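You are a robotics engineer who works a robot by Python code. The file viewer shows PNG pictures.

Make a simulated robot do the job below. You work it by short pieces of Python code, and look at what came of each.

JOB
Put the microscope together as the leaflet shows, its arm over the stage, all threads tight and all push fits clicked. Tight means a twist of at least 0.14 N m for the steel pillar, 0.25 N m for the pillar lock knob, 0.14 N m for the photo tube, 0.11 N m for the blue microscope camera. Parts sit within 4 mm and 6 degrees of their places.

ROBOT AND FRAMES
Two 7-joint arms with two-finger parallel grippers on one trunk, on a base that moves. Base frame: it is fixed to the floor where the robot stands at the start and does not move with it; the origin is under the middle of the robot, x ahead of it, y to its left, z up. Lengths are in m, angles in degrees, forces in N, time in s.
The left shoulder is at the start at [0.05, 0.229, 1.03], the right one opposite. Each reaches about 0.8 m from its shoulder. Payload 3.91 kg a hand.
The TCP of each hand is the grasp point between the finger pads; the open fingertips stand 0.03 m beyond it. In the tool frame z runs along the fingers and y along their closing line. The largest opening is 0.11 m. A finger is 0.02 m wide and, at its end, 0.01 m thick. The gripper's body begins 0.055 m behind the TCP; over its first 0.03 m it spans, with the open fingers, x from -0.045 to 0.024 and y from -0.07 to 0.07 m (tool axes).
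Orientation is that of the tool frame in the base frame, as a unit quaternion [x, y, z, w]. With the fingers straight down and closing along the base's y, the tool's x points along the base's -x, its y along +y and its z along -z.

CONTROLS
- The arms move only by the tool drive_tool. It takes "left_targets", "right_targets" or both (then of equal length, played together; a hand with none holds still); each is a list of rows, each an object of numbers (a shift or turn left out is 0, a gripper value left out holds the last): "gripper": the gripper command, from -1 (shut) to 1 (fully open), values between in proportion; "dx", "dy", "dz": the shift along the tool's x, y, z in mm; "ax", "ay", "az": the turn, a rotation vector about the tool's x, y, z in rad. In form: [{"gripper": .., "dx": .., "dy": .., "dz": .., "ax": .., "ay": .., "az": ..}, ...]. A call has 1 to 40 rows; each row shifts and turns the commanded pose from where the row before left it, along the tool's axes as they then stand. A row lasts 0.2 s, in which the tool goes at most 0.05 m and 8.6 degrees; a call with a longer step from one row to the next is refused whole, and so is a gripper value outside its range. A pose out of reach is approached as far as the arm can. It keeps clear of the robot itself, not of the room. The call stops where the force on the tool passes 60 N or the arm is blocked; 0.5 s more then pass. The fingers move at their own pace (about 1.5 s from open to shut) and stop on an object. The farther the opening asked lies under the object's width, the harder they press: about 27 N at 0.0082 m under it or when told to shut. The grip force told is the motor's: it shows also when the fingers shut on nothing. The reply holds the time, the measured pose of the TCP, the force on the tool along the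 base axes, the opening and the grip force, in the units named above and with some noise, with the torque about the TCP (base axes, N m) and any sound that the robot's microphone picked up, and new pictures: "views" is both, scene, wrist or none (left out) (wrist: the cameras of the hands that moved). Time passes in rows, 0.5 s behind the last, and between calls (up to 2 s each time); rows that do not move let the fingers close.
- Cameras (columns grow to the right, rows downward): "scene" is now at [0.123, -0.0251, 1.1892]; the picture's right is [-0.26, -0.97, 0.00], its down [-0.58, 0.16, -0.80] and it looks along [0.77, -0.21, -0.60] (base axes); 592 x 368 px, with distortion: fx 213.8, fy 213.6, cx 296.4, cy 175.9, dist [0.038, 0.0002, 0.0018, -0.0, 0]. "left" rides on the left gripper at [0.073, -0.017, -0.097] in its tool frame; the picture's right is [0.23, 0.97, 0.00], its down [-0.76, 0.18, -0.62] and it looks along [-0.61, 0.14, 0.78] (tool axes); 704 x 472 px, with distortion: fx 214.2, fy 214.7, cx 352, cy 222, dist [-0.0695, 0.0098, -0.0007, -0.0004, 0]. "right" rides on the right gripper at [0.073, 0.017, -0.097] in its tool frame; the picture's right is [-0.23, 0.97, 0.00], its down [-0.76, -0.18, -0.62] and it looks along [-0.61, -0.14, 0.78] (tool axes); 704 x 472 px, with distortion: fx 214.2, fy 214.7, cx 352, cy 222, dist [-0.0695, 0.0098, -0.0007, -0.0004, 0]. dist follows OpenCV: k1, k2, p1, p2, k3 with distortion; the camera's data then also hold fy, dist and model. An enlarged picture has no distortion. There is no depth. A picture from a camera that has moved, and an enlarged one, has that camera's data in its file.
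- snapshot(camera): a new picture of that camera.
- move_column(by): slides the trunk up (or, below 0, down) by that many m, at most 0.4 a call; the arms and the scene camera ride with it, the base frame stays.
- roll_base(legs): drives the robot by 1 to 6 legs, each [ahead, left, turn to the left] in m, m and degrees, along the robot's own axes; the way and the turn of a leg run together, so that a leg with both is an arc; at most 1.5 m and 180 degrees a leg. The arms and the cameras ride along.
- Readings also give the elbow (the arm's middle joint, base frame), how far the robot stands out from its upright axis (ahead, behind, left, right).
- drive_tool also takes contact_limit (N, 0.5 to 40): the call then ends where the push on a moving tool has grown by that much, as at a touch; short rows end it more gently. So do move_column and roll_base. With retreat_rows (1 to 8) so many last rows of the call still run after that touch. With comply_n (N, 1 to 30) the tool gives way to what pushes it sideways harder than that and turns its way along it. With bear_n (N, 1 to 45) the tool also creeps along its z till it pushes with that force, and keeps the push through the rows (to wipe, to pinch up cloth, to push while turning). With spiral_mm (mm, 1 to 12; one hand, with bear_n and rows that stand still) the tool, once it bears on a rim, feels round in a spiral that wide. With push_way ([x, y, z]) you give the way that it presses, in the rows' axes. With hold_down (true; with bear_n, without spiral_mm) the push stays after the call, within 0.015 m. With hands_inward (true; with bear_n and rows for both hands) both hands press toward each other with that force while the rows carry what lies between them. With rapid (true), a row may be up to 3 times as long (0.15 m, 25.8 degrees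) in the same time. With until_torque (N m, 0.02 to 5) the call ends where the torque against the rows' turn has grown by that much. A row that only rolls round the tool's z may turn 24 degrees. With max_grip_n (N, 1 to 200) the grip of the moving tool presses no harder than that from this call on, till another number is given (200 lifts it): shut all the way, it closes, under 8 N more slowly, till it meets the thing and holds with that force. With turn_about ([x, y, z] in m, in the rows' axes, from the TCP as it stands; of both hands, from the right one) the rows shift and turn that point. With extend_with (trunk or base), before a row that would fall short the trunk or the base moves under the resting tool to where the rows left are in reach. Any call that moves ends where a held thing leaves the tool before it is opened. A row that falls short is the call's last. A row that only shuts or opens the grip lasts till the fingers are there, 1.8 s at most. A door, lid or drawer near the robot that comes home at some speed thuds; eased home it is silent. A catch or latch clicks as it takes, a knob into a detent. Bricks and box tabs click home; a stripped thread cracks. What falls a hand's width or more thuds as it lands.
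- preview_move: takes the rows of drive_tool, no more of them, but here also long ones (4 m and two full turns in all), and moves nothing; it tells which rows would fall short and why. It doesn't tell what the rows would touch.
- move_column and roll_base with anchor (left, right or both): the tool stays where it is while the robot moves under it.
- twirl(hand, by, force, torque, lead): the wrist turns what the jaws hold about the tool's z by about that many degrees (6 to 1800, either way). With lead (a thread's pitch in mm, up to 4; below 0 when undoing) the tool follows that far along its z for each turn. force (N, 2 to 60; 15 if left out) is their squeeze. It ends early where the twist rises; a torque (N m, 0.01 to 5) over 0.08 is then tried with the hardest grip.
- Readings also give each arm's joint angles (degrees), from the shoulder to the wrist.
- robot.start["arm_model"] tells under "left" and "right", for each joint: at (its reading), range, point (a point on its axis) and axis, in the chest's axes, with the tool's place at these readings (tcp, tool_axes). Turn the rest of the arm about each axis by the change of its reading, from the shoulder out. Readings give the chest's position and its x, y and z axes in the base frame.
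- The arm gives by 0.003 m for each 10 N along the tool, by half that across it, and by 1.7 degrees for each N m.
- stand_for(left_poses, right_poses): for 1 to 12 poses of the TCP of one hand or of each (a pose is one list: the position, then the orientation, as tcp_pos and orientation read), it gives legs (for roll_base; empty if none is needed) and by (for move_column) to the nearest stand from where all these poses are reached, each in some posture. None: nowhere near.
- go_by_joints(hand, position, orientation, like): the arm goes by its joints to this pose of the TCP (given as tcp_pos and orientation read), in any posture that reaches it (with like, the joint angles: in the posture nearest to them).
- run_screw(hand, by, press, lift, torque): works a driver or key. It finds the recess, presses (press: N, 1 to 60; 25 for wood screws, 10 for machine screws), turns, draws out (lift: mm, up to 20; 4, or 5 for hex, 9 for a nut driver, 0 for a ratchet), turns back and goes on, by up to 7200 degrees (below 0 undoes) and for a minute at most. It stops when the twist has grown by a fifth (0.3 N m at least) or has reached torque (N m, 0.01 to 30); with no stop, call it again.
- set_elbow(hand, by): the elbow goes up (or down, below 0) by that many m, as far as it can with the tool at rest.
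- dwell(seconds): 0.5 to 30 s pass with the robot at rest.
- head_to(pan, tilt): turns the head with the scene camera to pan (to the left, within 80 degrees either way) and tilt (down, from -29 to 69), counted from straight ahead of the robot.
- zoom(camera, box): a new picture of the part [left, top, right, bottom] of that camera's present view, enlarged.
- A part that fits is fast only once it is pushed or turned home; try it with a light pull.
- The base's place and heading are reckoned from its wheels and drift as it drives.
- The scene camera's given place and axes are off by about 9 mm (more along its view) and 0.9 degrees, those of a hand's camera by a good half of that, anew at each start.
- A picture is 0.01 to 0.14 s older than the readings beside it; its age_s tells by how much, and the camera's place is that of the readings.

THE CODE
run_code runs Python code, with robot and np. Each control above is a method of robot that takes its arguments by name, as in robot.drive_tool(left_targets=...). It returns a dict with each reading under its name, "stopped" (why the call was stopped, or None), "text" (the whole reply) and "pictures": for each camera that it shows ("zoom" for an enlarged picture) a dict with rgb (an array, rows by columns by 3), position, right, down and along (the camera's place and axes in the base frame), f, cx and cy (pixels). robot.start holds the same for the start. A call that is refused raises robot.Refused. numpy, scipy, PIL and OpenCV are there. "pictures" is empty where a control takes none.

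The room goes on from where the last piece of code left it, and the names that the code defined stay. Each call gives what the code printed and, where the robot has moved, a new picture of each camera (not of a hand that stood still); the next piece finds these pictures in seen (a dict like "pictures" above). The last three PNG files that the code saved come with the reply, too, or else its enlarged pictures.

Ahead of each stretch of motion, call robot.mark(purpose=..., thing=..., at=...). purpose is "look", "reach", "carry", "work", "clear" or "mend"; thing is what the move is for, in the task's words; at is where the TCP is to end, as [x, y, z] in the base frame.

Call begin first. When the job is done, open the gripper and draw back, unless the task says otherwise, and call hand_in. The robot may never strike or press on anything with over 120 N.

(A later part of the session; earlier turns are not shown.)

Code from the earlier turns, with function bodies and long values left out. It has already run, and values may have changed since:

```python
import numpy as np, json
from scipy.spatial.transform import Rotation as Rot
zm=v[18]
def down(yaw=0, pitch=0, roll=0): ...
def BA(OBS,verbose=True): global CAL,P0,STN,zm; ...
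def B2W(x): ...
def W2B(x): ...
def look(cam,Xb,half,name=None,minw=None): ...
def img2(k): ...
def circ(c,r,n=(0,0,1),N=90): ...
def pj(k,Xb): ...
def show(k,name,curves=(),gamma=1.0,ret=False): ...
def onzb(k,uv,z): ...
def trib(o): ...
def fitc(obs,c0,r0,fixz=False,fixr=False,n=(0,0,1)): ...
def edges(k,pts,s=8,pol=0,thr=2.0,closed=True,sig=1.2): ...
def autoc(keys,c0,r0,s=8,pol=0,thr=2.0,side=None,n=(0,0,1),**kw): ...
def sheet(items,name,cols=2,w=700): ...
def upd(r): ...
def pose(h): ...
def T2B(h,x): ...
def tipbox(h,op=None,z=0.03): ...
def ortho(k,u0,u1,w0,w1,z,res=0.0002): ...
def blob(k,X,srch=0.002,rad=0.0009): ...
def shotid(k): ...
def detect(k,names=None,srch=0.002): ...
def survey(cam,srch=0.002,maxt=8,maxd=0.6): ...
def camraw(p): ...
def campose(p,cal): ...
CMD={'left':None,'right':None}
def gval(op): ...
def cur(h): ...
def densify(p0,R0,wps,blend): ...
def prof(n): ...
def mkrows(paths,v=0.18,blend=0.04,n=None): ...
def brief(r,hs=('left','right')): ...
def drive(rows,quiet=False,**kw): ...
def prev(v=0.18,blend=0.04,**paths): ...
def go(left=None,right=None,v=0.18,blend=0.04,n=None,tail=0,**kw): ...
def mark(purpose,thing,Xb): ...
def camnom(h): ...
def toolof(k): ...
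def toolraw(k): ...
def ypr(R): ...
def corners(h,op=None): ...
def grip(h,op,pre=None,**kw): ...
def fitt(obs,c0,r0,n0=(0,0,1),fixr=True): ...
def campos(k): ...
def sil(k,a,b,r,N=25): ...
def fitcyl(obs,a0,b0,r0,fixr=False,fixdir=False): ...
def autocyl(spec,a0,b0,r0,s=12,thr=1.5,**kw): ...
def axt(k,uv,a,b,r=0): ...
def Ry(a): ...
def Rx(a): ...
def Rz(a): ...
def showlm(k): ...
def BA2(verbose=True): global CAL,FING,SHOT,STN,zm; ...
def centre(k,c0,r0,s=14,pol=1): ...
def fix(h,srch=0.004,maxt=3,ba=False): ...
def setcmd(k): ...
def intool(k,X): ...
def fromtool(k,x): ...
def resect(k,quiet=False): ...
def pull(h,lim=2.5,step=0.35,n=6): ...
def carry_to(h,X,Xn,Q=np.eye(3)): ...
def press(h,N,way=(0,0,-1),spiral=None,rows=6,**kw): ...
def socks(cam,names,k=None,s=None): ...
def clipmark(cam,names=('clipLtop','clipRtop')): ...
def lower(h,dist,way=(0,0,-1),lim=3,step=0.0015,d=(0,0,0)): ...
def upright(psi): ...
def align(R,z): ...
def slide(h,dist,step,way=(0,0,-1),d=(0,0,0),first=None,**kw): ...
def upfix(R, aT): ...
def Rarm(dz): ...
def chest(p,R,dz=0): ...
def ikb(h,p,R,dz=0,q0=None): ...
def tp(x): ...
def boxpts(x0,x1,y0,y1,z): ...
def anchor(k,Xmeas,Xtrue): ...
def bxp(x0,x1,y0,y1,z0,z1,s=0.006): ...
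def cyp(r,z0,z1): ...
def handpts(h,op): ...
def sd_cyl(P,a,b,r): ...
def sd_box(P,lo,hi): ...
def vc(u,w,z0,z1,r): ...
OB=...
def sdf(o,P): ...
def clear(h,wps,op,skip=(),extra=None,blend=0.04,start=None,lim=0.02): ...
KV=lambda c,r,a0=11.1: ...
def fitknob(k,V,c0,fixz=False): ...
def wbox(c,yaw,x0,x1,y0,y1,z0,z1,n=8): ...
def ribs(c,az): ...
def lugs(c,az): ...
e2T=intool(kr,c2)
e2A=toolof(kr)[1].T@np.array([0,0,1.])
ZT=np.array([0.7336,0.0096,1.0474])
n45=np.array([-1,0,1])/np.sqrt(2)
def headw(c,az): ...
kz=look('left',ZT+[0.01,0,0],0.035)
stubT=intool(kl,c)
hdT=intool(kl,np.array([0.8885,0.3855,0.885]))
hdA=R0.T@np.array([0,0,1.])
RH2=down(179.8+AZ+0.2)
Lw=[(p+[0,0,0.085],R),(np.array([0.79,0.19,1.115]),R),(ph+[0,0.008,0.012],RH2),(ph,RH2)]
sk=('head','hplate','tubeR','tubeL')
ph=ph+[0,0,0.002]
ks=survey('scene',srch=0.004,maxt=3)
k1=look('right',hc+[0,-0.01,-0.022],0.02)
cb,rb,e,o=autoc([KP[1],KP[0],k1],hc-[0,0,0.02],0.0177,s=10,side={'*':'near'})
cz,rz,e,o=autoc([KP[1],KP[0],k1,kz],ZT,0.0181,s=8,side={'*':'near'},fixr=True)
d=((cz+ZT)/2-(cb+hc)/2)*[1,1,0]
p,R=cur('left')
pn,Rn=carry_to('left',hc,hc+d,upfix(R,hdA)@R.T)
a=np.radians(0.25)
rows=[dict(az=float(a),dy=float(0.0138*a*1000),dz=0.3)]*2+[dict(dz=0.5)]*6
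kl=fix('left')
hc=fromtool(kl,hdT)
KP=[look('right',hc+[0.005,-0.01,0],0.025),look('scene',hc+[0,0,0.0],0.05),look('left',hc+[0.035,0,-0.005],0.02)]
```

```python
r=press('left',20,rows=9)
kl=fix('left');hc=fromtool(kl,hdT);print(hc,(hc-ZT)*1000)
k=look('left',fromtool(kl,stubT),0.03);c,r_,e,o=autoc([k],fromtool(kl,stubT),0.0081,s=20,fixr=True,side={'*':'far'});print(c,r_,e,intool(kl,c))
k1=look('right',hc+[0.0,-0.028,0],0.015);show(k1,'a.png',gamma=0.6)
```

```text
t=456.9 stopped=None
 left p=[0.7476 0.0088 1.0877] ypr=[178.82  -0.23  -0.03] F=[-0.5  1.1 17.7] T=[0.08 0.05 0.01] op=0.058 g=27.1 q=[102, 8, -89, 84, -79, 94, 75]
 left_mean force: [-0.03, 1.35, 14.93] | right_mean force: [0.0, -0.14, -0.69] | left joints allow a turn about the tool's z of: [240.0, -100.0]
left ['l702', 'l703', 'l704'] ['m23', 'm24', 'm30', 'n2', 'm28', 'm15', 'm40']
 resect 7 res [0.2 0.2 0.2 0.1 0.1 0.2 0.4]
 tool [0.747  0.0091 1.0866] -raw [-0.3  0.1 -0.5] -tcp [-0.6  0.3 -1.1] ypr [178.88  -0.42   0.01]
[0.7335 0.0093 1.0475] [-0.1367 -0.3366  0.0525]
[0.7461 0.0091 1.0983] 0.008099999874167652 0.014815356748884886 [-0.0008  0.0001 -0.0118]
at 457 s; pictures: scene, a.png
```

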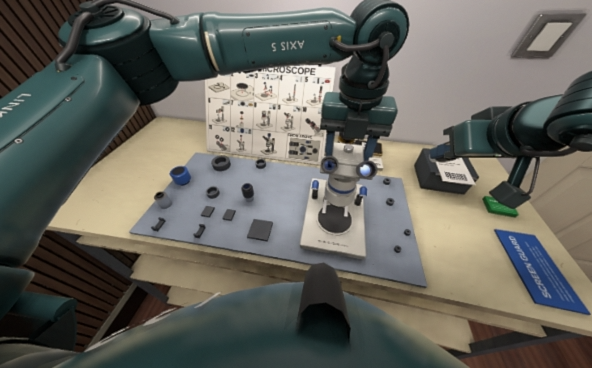

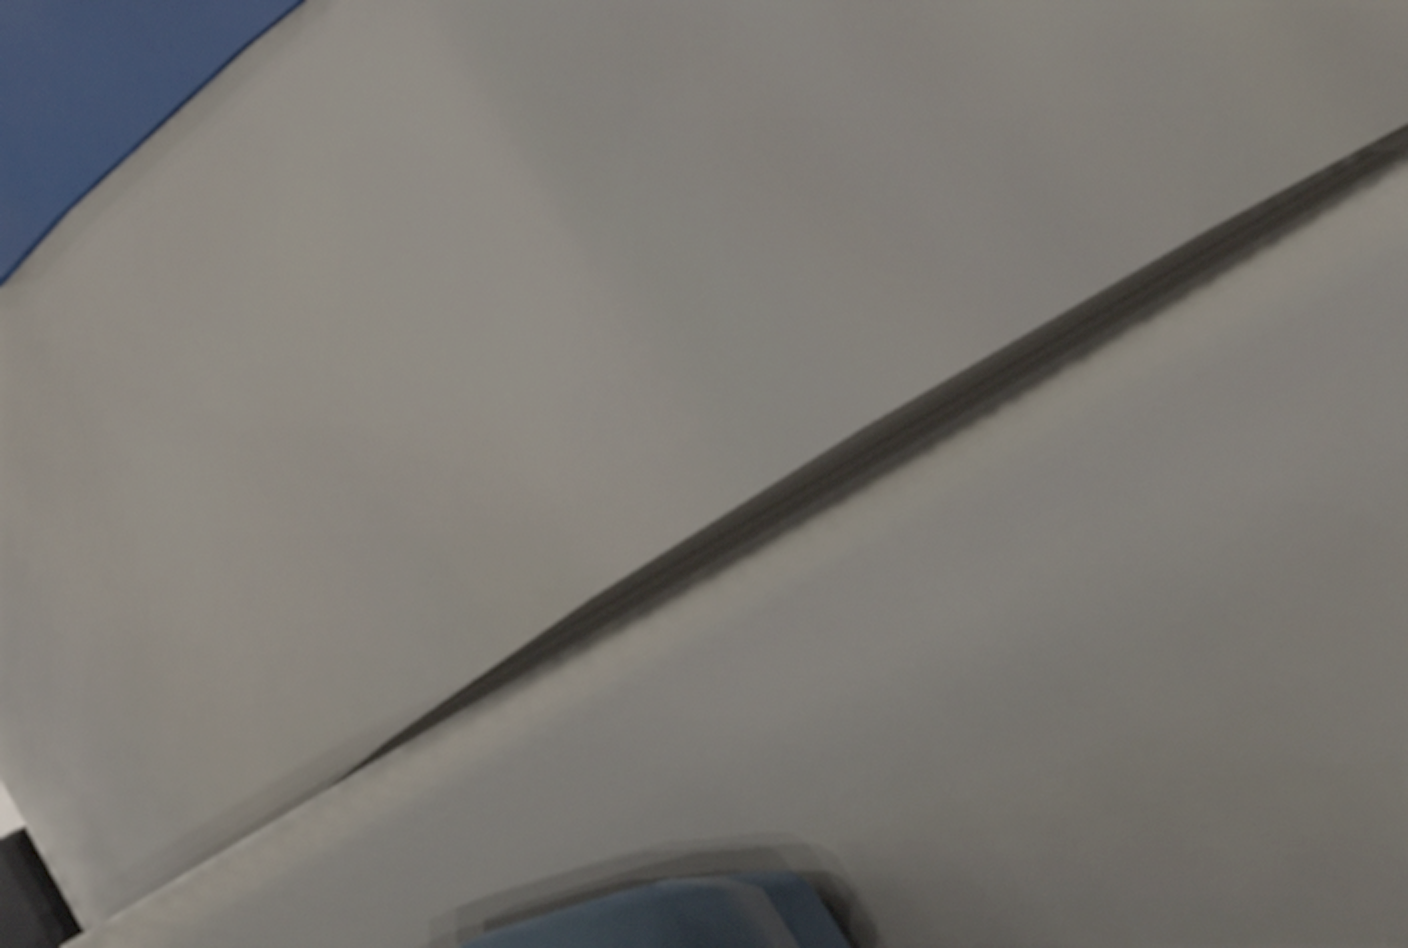

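```python
HM=np.array([0.7335,0.0094,1.0475]);HAZ=-1.1
nT=Rz(HAZ)@n45
TR=HM+Rz(HAZ)@np.array([-0.0484,-0.031,0.0569]);TLf=HM+Rz(HAZ)@np.array([-0.0482,0.031,0.0569]);print(TR,TLf)
kh=look('scene',np.array([0.889,0.3857,0.88]),0.035);ch,rh,e,o=autoc([kh,look('left',np.array([0.889,0.3857,0.88]),0.035)] if False else [kh],(0.889,0.3857,0.885),0.028,s=14,side={'*':'far'},fixr=True);print('holder top',ch,e)
show(kh,'a.png',[circ((0.889,0.3857,0.885),0.028),circ((0.889,0.3857,zm),0.028)],gamma=0.6)
RI=down(HAZ,45)
for nm,T_ in (('R',TR),('L',TLf)):
    pI=T_+nT*0.061
    for b,dz in ((0,0),(0,0.09),(0.06,0),(0.06,0.09),(0.12,0),(0.12,0.09)):
        o=np.array([b,0,0])
        print(nm,b,dz,'right',ikb('right',pI+o,RI,dz),'left',ikb('left',pI+o,RI,dz,q0=[100,30,-100,120,-120,70,-80]))
```

```text
[ 0.6845 -0.0207  1.1044] [0.6859 0.0413 1.1044]
holder top [0.8845 0.3822 0.889 ] 0.1019887438126293
R 0 0 right (array([ 110,   24,  -81,  141, -106,  107,  -66]), np.float64(0.0), np.float64(0.0)) left (array([ 120,    0,  -89,  120, -103,   97,  -62]), np.float64(0.0), np.float64(0.0))
R 0 0.09 right (array([  90,   21,  -89,  143, -129,  114,  -65]), np.float64(3.3), np.float64(0.8)) left (array([ 107,   -4,  -99,  123, -117,   98,  -54]), np.float64(0.0), np.float64(0.0))
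R 0.06 0 right (array([ 104,   27,  -82,  132, -115,  104,  -79]), np.float64(0.0), np.float64(0.0)) left (array([ 117,    4,  -92,  113, -109,   93,  -72]), np.float64(0.0), np.float64(0.0))
R 0.06 0.09 right (array([  88,   27,  -88,  135, -134,  105,  -77]), np.float64(0.0), np.float64(0.0)) left (array([ 106,    1, -101,  116, -121,   92,  -64]), np.float64(0.0), np.float64(0.0))
R 0.12 0 right (array([ 101,   29,  -83,  122, -120,   98,  -89]), np.float64(0.0), np.float64(0.0)) left (array([ 114,    5,  -95,  104, -112,   88,  -81]), np.float64(0.0), np.float64(0.0))
R 0.12 0.09 right (array([  88,   29,  -88,  125, -136,   97,  -86]), np.float64(0.0), np.float64(0.0)) left (array([ 104,    4, -102,  107, -123,   85,  -74]), np.float64(0.0), np.float64(0.0))
L 0 0 right (array([ 110,   10,  -82,  131, -107,  109,  -63]), np.float64(0.0), np.float64(0.0)) left (array([ 121,   12,  -90,  131, -103,   96,  -63]), np.float64(0.0), np.float64(0.0))
L 0 0.09 right (array([  92,    8,  -91,  134, -127,  114,  -61]), np.float64(0.0), np.float64(0.0)) left (array([ 108,    7, -100,  134, -120,   98,  -54]), np.float64(0.0), np.float64(0.0))
L 0.06 0 right (array([ 105,   15,  -83,  123, -115,  105,  -75]), np.float64(0.0), np.float64(0.0)) left (array([ 117,   15,  -93,  123, -109,   92,  -73]), np.float64(0.0), np.float64(0.0))
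L 0.06 0.09 right (array([  89,   14,  -89,  126, -133,  107,  -74]), np.float64(0.0), np.float64(0.0)) left (array([ 106,   13, -102,  126, -124,   91,  -65]), np.float64(0.0), np.float64(0.0))
L 0.12 0 right (array([ 102,   17,  -84,  114, -121,  100,  -86]), np.float64(0.0), np.float64(0.0)) left (array([ 114,   17,  -96,  114, -113,   86,  -83]), np.float64(0.0), np.float64(0.0))
L 0.12 0.09 right (array([  89,   17,  -89,  116, -135,   99,  -83]), np.float64(0.0), np.float64(0.0)) left (array([ 105,   15, -104,  116, -126,   84,  -75]), np.float64(0.0), np.float64(0.0))
at 457 s; pictures: a.png
```

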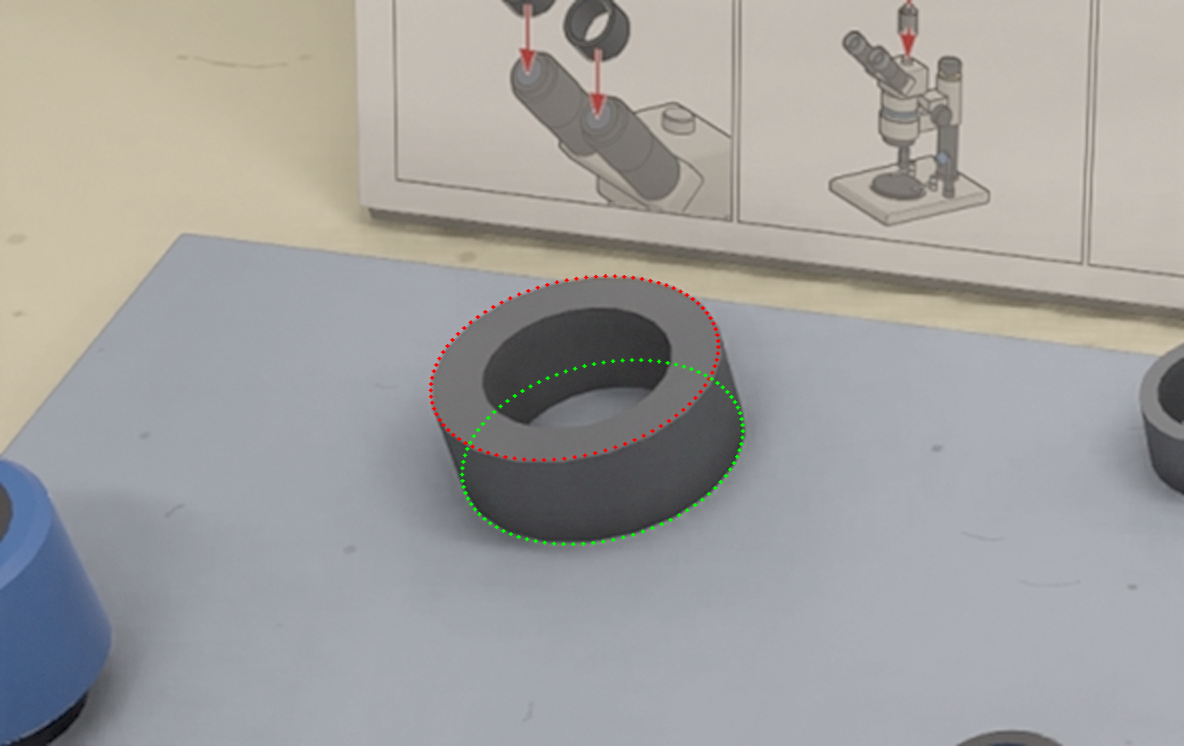

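```python
STB=c.copy()
def hb(x0,x1,y0,y1,z0,z1): return ('b',HM+[x0,y0,z0],HM+[x1,y1,z1])
OB['headM']=hb(-0.023,0.035,-0.029,0.029,0,0.0435);OB['stubM']=vc(STB[0],STB[1],1.09,STB[2],0.009);OB['plateM']=hb(-0.04,-0.006,-0.048,0.048,0.013,0.05)
OB['tR']=('c',TR,TR-nT*0.03,0.015);OB['tL']=('c',TLf,TLf-nT*0.03,0.015)
E1=np.array([0.768,0.247,0.918]);c1,r1,e,o=autoc(['l491','l567',look('left',E1,0.025)],E1,0.009,s=16,fixz=True);print('e1',c1,r1,e);E1=c1
CMD['left']=None;CMD['right']=None
p,R=cur('left');RE1=down(180);pE1=E1*[1,1,0]+[0,0,0.9175]
Lw=[(p+[0.004,0.002,0.062],R),(np.array([0.765,0.14,1.14]),R,0.046),(pE1+[0,0,0.09],RE1),(pE1+[0,0,0.022],RE1)]
e2tip=e2T-e2A*0.056
def insertpose(tipT,axT,T_,gap,Rnom):
    v=Rnom@axT;w=np.cross(v,nT);s=np.linalg.norm(w);Rn=Rot.from_rotvec(w/max(s,1e-12)*np.arctan2(s,v@nT)).as_matrix()@Rnom
    return T_+nT*gap-Rn@tipT,Rn
for T_ in (TR,TLf):
    pI,RI2=insertpose(e2tip,e2A,T_,0.006,RI)
    Rw=[(np.array([0.69,-0.11,1.15]),down(5,44)),(pI+nT*0.012+[0,-0.012,0],RI2),(pI,RI2)]
    prev(left=Lw,right=Rw);clear('right',Rw,0.031,extra=np.vstack([cyp(0.0155,0,0.034),cyp(0.0115,0.034,0.056)]))
clear('left',Lw[:1],0.076);clear('left',Lw[1:],0.06,start=Lw[0])
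```

```text
e1 [0.7686 0.248  0.918 ] 0.008969737701141615 0.08936197681556181
15 every row is in reach
 clear: held-tR 5.8@1.00, held-plateM 16.9@1.00
15 every row is in reach
 clear: held-tR -3.6@0.71, held-tL 5.8@1.00, held-plateM 8.3@0.69, finger-tR 17.4@0.60
 clear: finger-headM 8.2@0.00, finger-plateM 8.6@0.00, finger-zoomM 15.1@0.00
 clear: finger-e1 13.5@0.98, finger-stubM 19.7@0.13
at 457 s; pictures: scene, 1308_zoom.png
```

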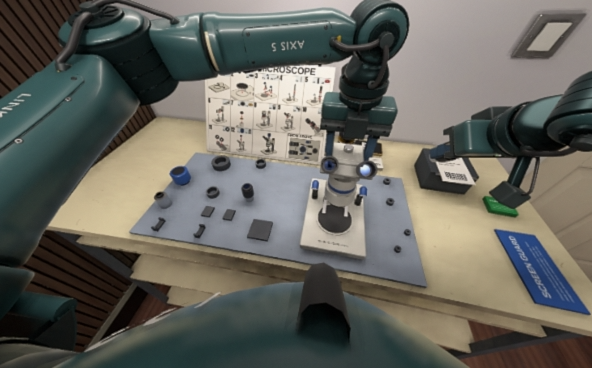

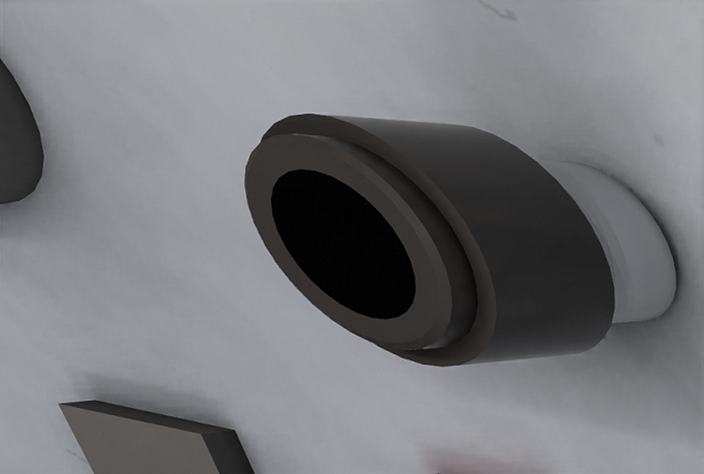

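```python
mark('clear','head',p+[0,0,0.06])
r=grip('left',0.076)
CMD['left']=None;p,R=cur('left')
Lw=[(p+[0.004,0.002,0.075],R),(np.array([0.765,0.14,1.15]),R,0.046),(pE1+[0,0,0.10],RE1),(pE1+[0,0,0.032],RE1)]
pI,RI2=insertpose(e2tip,e2A,TR,0.007,RI)
Rw=[(np.array([0.69,-0.11,1.15]),down(5,44)),(pI+nT*0.010+[0,-0.012,0],RI2),(pI,RI2)]
mark('carry','eyepiece',pI-nT*0.029)
r=go(left=Lw,right=Rw,v=0.18)
kl=fix('left');kr=fix('right')
tip=fromtool(kr,e2tip);top=fromtool(kr,e2T);axv=toolof(kr)[1]@e2A
k=look('right',TR,0.03)
show(k,'a.png',[circ(tip,0.0115,axv)[::2],circ(TR,0.015,nT)[::2],circ(TR,0.0117,nT)[::2],circ(tip+axv*0.022,0.0155,axv)[::2]],gamma=0.6)
print(tip,(tip-TR)@nT,((tip-TR)-nT*((tip-TR)@nT))*1000,axv)
```

```text
t=458.4 stopped=None
 left p=[0.7483 0.0088 1.0883] ypr=[178.82  -0.11  -0.02] F=[ 0.2  0.4 -0.8] T=[ 0.03  0.01 -0.02] op=0.0756 g=0.1 q=[102, 8, -89, 84, -79, 94, 75]
 left_mean force: [-0.32, 0.4, -1.09] | right_mean force: [-0.05, 0.23, -0.31] | left joints allow a turn about the tool's z of: [240.0, -100.0]
t=461.9 stopped=None
 left p=[0.769  0.2482 0.94  ] ypr=[179.76  -0.18  -0.37] F=[ 0.1  0.  -0.4] T=[-0.    0.01  0.02] op=0.0456 g=0.0 q=[86, 46, -96, 102, -95, 82, 56]
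 right p=[ 0.6407 -0.0197  1.1494] ypr=[-0.92 44.68  0.21] F=[ 0.2 -0.7 -0.7] T=[ 0.01 -0.04  0.02] op=0.0298 g=27.3 q=[122, 24, -90, 140, -101, 97, -64]
 left joints allow a turn about the tool's z of: [220.0, -110.0] | right joints allow a turn about the tool's z of: [240.0, -110.0]
  err left [ 0.4  0.2 -9.5] [ 0.37 -0.18 -0.24] rows 15
  err right [-0.5  0.  -0.6] [0.1  0.12 0.28] rows 15
left ['l709', 'l710', 'l711'] ['n2', 'm17', 'm18', 'm22', 'm23']
 resect 5 res [0.2 0.2 0.3 0.3 0.5]
 tool [0.7662 0.2486 0.9401] -raw [-0.2  0.  -0.3] -tcp [-2.8  0.4  0.1] ypr [179.79  -0.26  -0.26]
right ['r712', 'r713'] ['m1', 'm15', 'm40']
 resect 3 res [0.4 0.2 0.4]
 tool [ 0.6406 -0.0196  1.1507] -raw [ 1.1 -0.5  1.2] -tcp [-0.1  0.1  1.3] ypr [-1.06 44.57  0.11]
[ 0.6788 -0.0204  1.1099] 0.007962004551806455 [-0.0857  0.1695 -0.0889] [-0.7041  0.0122  0.71  ]
at 462 s; pictures: scene, right, left, a.png
```

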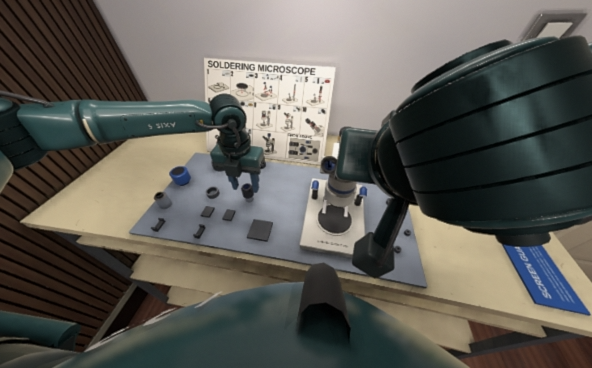

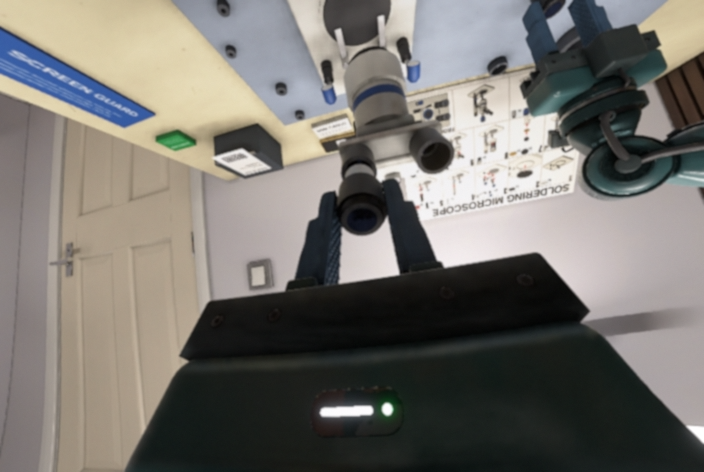

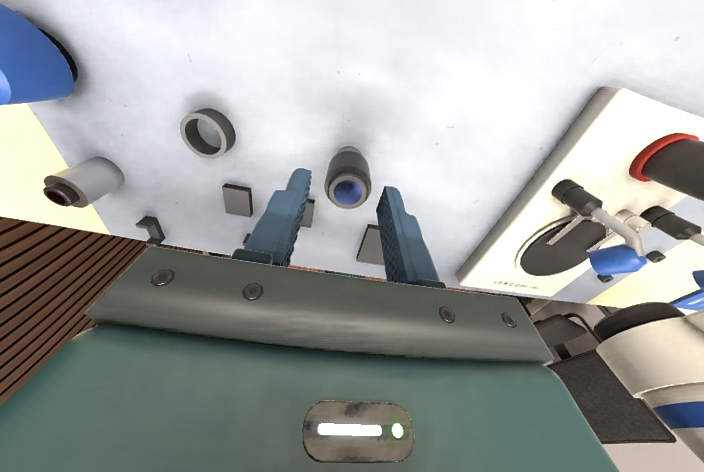

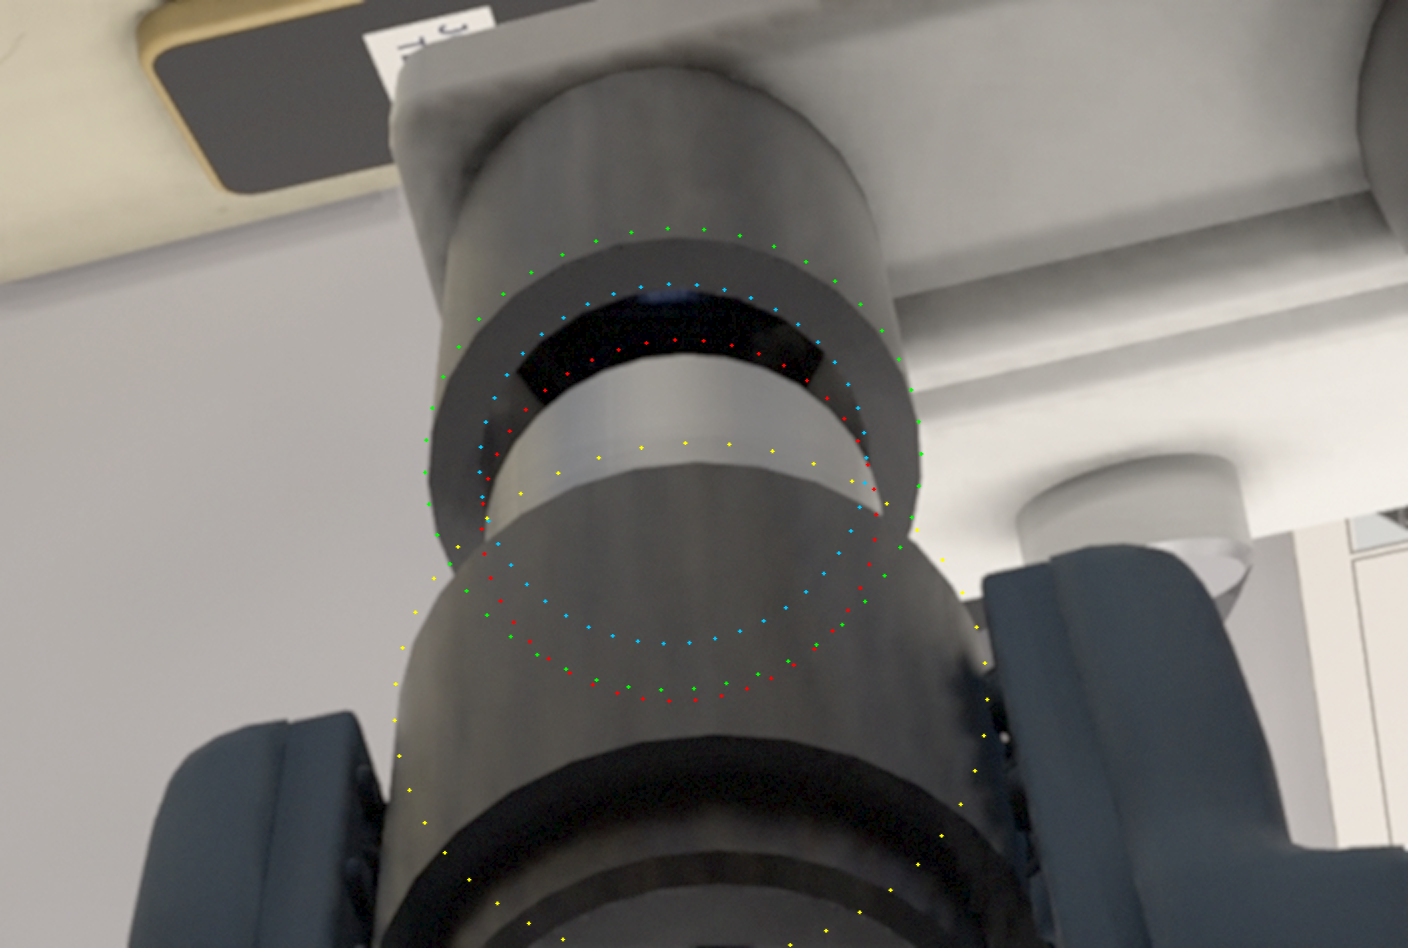

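```python
p,R=cur('right')
r=slide('right',0.032,0.002,way=-nT,d=np.array([0.707,0,0.707])*0.0002,comply_n=1,contact_limit=4)
kr=fix('right');tip=fromtool(kr,e2tip);print((tip-TR)@nT,((tip-TR)-nT*((tip-TR)@nT))*1000)
k=look('right',TR,0.03);show(k,'a.png',[circ(TR,0.015,nT)[::2]],gamma=0.6)
```

```text
t=465.3 stopped=None
 right p=[ 0.6621 -0.0195  1.1288] ypr=[-0.97 44.74 -0.02] F=[-1.5 -0.8  0.6] T=[ 0.02 -0.    0.01] op=0.0298 g=26.6 q=[118, 25, -94, 139, -108, 95, -65]
 right joints allow a turn about the tool's z of: [240.0, -110.0]
  moved mm [ 21.3   0.2 -20.6]
right ['r715', 'r716', 'r717'] ['m1', 'm15', 'n0', 'm40', 'm0', 'm3', 'n5']
 drop m3
 resect 6 res [0.6 0.8 0.8 0.1 0.6 0.5]
 tool [ 0.6625 -0.0191  1.1281] -raw [-0.4 -0.6  1. ] -tcp [ 0.4  0.4 -0.7] ypr [-1.01 44.69 -0.03]
-0.02347897397742962 [-0.3591  1.0315 -0.3788]
at 465 s; pictures: scene, right, a.png
```

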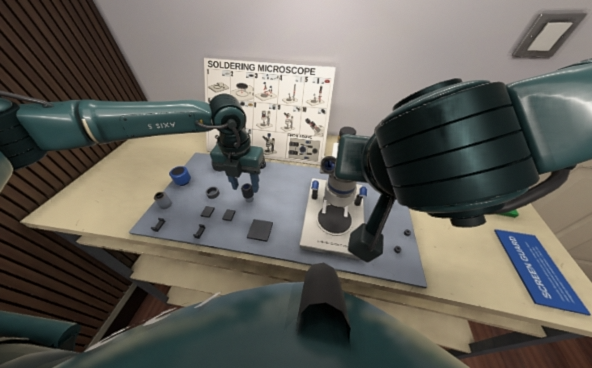

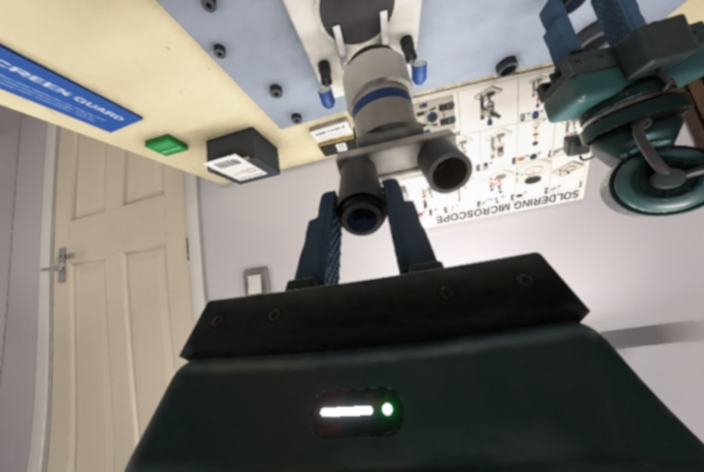

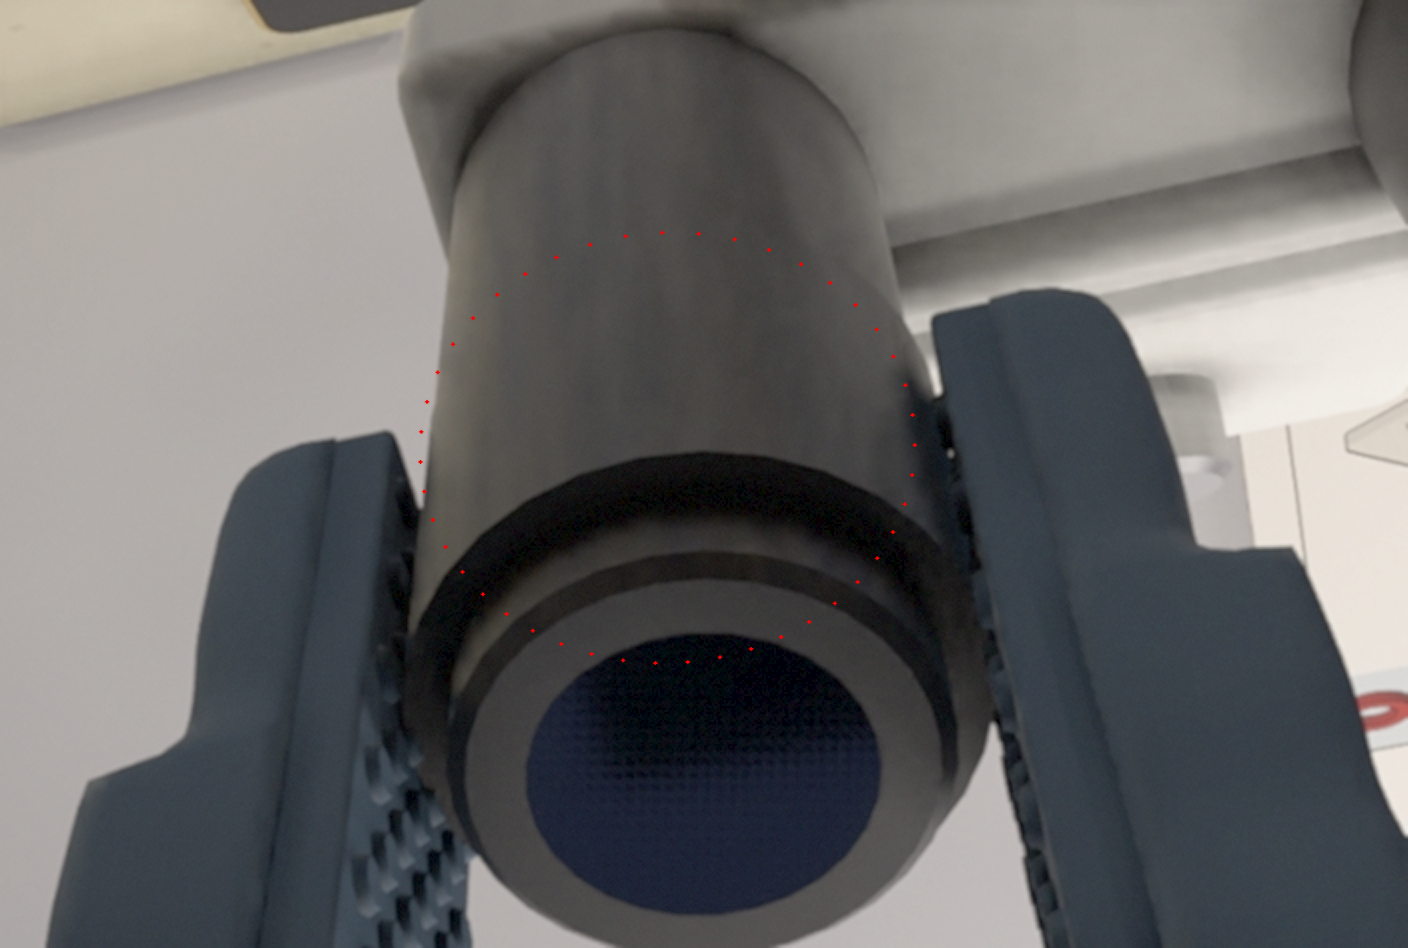

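```python
mark('work','eyepiece',pose('right')[0])
r=press('right',12,way=-nT,rows=9)
kr=fix('right');tip=fromtool(kr,e2tip);print((tip-TR)@nT,((tip-TR)-nT*((tip-TR)@nT))*1000)
k=look('right',TR+nT*0.015,0.03);top=fromtool(kr,e2T)
c,r_,e,o=autoc([k],top,0.009,s=14,n=nT,fixr=True);print(c,e,intool(kr,c),(c-TR)@nT)
show(k,'a.png',[circ(c,0.009,nT)[::2]],gamma=0.6)
```

```text
t=467.3 stopped=None
 right p=[ 0.6633 -0.0216  1.1268] ypr=[-0.9  44.94  0.11] F=[-8.8 -0.9  8.7] T=[0.04 0.02 0.07] op=0.0298 g=27.8 q=[118, 26, -95, 139, -108, 94, -65]
 left_mean force: [0.16, 0.13, -0.1] | right_mean force: [-6.38, 1.05, 7.45] | right joints allow a turn about the tool's z of: [240.0, -110.0]
right ['r719', 'r720', 'r721'] ['m1', 'm15', 'n0', 'm40', 'm0', 'm3', 'n5']
 resect 7 res [0.1 0.2 2.2 0.2 0.4 1.7 0.3]
 tool [ 0.6635 -0.0206  1.128 ] -raw [1.6 0.8 0.5] -tcp [0.3 1.1 1.2] ypr [-0.88 44.88  0.22]
-0.02429223508960271 [ 0.2242 -0.1313  0.2267]
[ 0.6628 -0.0207  1.1269] 0.029069085053659918 [ 0.0014 -0.0001  0.0003] 0.03125920844649375
at 467 s; pictures: scene, a.png
```

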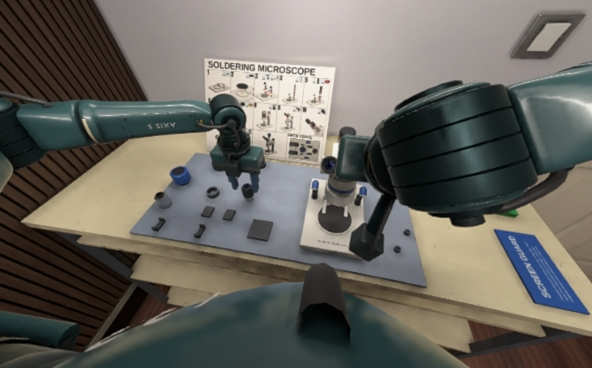

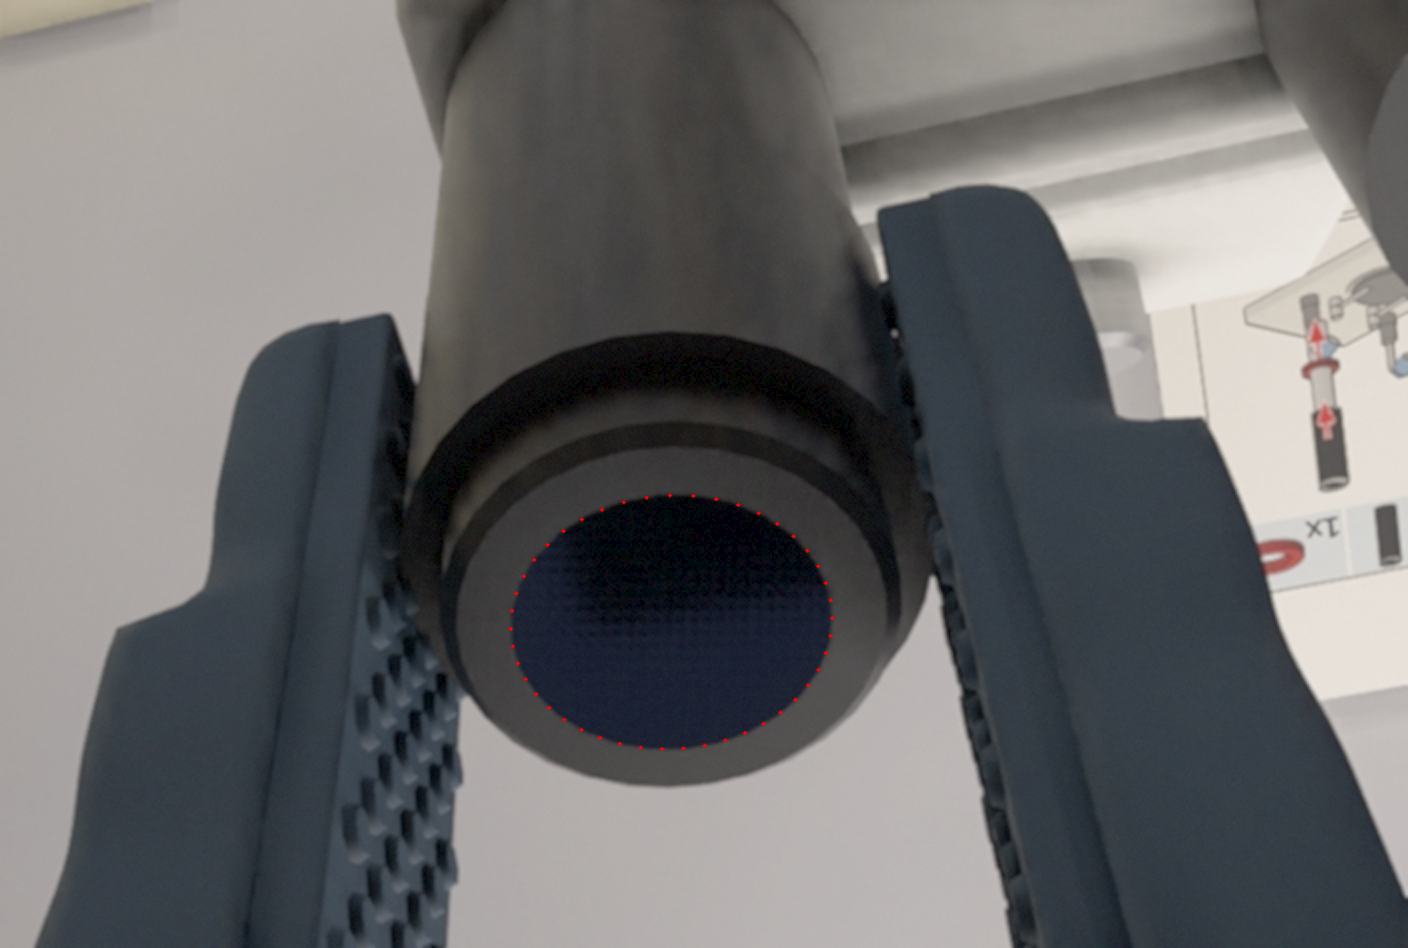

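```python
kE=look('scene',E1-[0,0,0.025],0.03)
kk=['l708','l567',kE,look('right',E1-[0,0,0.03],0.03)]
c1,r1,e,o=autoc(kk[:3],E1-[0,0,0.031],0.015,s=14,side={'*':'near'});print('shoulder',c1-E1,r1,e)
c2,r2,e,o=autoc(kk[:3],E1-[0,0,0.056],0.0115,s=10,side={'*':'near'},fixz=True);print('foot',c2-E1,r2,e)
sheet([show(k,None,[circ(E1,0.009)[::2],circ(E1-[0,0,0.006],0.015)[::2],circ(c1,r1)[::2],circ(c2,r2)[::2],circ(E1-[0,0,0.001],0.013)[::2]],gamma=0.6,ret=True) for k in kk],'a.png',w=900)
```

```text
shoulder [ 0.0001 -0.0003 -0.0316] 0.015433005195937427 0.17292366036714457
foot [-0.0001  0.     -0.056 ] 0.011134950968257456 0.20521561349982567
at 467 s; pictures: a.png
```

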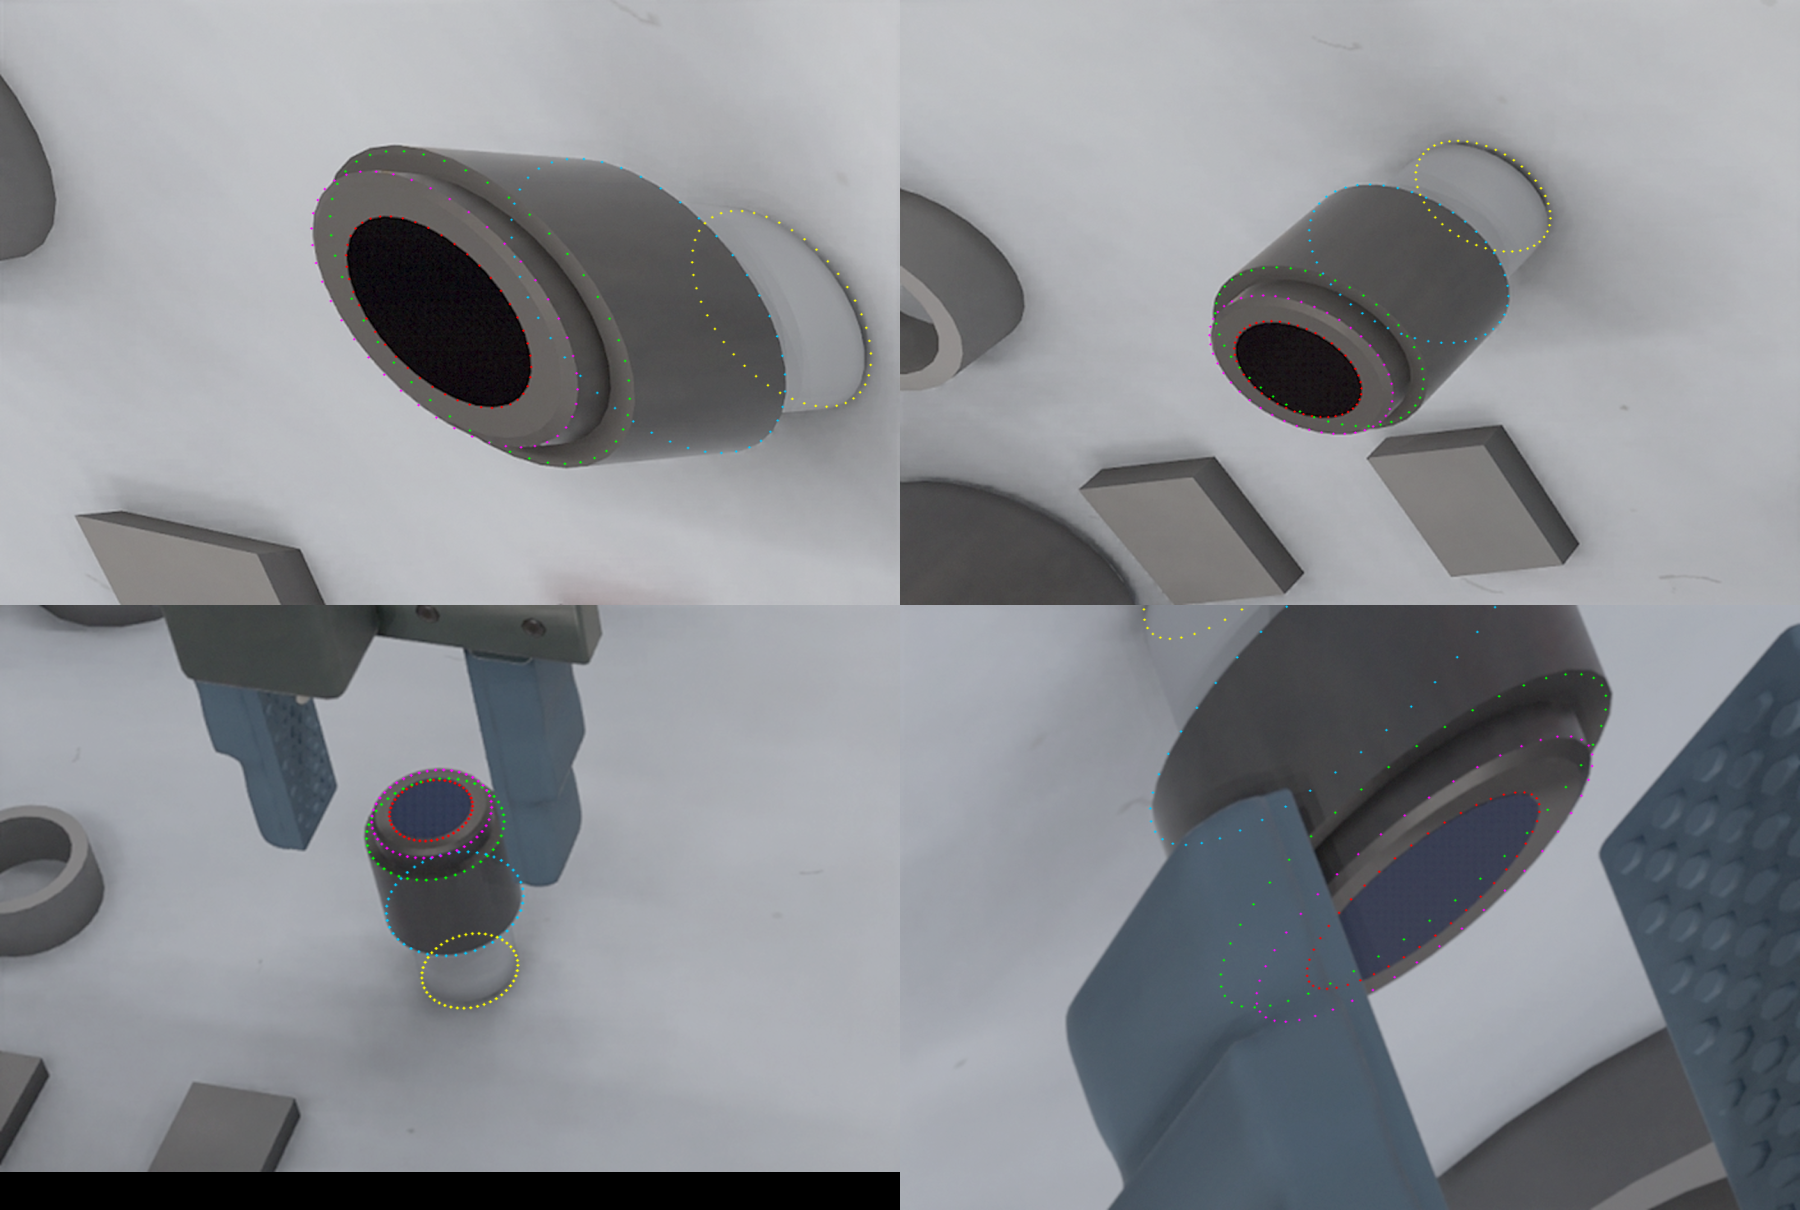

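```python
ER=TR+nT*0.0316
OB['eR']=('c',TR,ER,0.0155)
kl=fix('left');k=look('left',E1,0.025);c1,r1,e,o=autoc([k],E1,0.009,s=14,fixz=True,fixr=True);print(c1,e,intool(kl,c1))
CMD['right']=None;p,R=cur('right')
mark('clear','eyepiece',[0.71,-0.19,1.16])
r=grip('right',0.048)
CMD['right']=None;p,R=cur('right')
Rw=[(p+[-0.006,0,0.062],R),(np.array([0.71,-0.19,1.17]),down(32,45))]
pE1=c1*[1,1,0]+[0,0,0.9175]
prev(right=Rw);clear('right',Rw,0.048)
mark('reach','eyepiece',pE1)
r=go(left=[(pE1,RE1)],right=Rw)
kl=fix('left');k=look('left',E1,0.025);c1,r1,e,o=autoc([k],E1,0.009,s=14,fixz=True,fixr=True);print(c1,e,intool(kl,c1))
kr=fix('right');k2=look('right',TR+nT*0.01+[0,0.02,0],0.04)
show(k2,'a.png',[circ(ER,0.009,nT)[::2],circ(TLf,0.015,nT)[::2]],gamma=0.6)
```

```text
left ['l725', 'l726', 'l727'] ['n2', 'm17', 'm18', 'm22', 'm23']
 resect 5 res [0.5 0.2 0.3 0.5 0.5]
 tool [0.765  0.2489 0.9409] -raw [-0.3 -0.2 -0.4] -tcp [-0.3 -0.1 -0.5] ypr [179.8   -0.33  -0.23]
[0.7686 0.2479 0.918 ] 0.03689958062963253 [0.0035 0.001  0.0229]
t=468.9 stopped=None
 right p=[ 0.6633 -0.0217  1.1271] ypr=[-0.9  44.94  0.11] F=[-0.2  1.3  0.8] T=[ 0.01  0.04 -0.02] op=0.048 g=0.0 q=[118, 26, -94, 140, -108, 94, -65]
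 left_mean force: [0.04, -0.4, 0.26] | right_mean force: [-0.11, 0.18, 0.0] | right joints allow a turn about the tool's z of: [240.0, -110.0]
10 every row is in reach
 clear: finger-eR 7.0@0.05, finger-tR 8.3@0.00, finger-plateM 14.1@0.00, finger-tL 14.8@0.00
t=471.4 stopped=None
 left p=[0.7722 0.2497 0.9144] ypr=[-179.79    0.36   -0.07] F=[ 0.2 -0.  -0.5] T=[-0.01  0.01  0.01] op=0.0456 g=0.1 q=[84, 45, -97, 99, -96, 80, 55]
 right p=[ 0.7117 -0.1874  1.1693] ypr=[31.42 44.95  0.17] F=[ 0.2  0.4 -0.1] T=[ 0.04 -0.02 -0.01] op=0.048 g=0.1 q=[110, 81, -84, 134, -89, 65, -153]
 left joints allow a turn about the tool's z of: [220.0, -120.0] | right joints allow a turn about the tool's z of: [320.0, -20.0]
  err left [ 3.6  1.7 -3.1] [0.07 0.36 0.21] rows 10
  err right [ 1.7  2.6 -0.7] [ 0.08  0.1  -0.46] rows 10
left ['l729', 'l730', 'l731'] ['m17', 'm18', 'm22', 'm23']
 resect 4 res [0.3 0.2 0.4 0.2]
 tool [0.7714 0.2489 0.9155] -raw [-1.8 -1.1 -0.7] -tcp [-0.8 -0.7  1.1] ypr [-179.69    0.19   -0.03]
[0.7684 0.2481 0.918 ] 0.049347060671144166 [-0.003   0.0008 -0.0025]
right ['r733'] ['m1', 'm15', 'm40']
 resect 3 res [0.2 0.2 0.4]
 tool [ 0.7118 -0.1871  1.1696] -raw [2.1 1.  1.1] -tcp [0.2 0.3 0.3] ypr [31.55 44.99  0.04]
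at 471 s; pictures: scene, right, left, a.png
```

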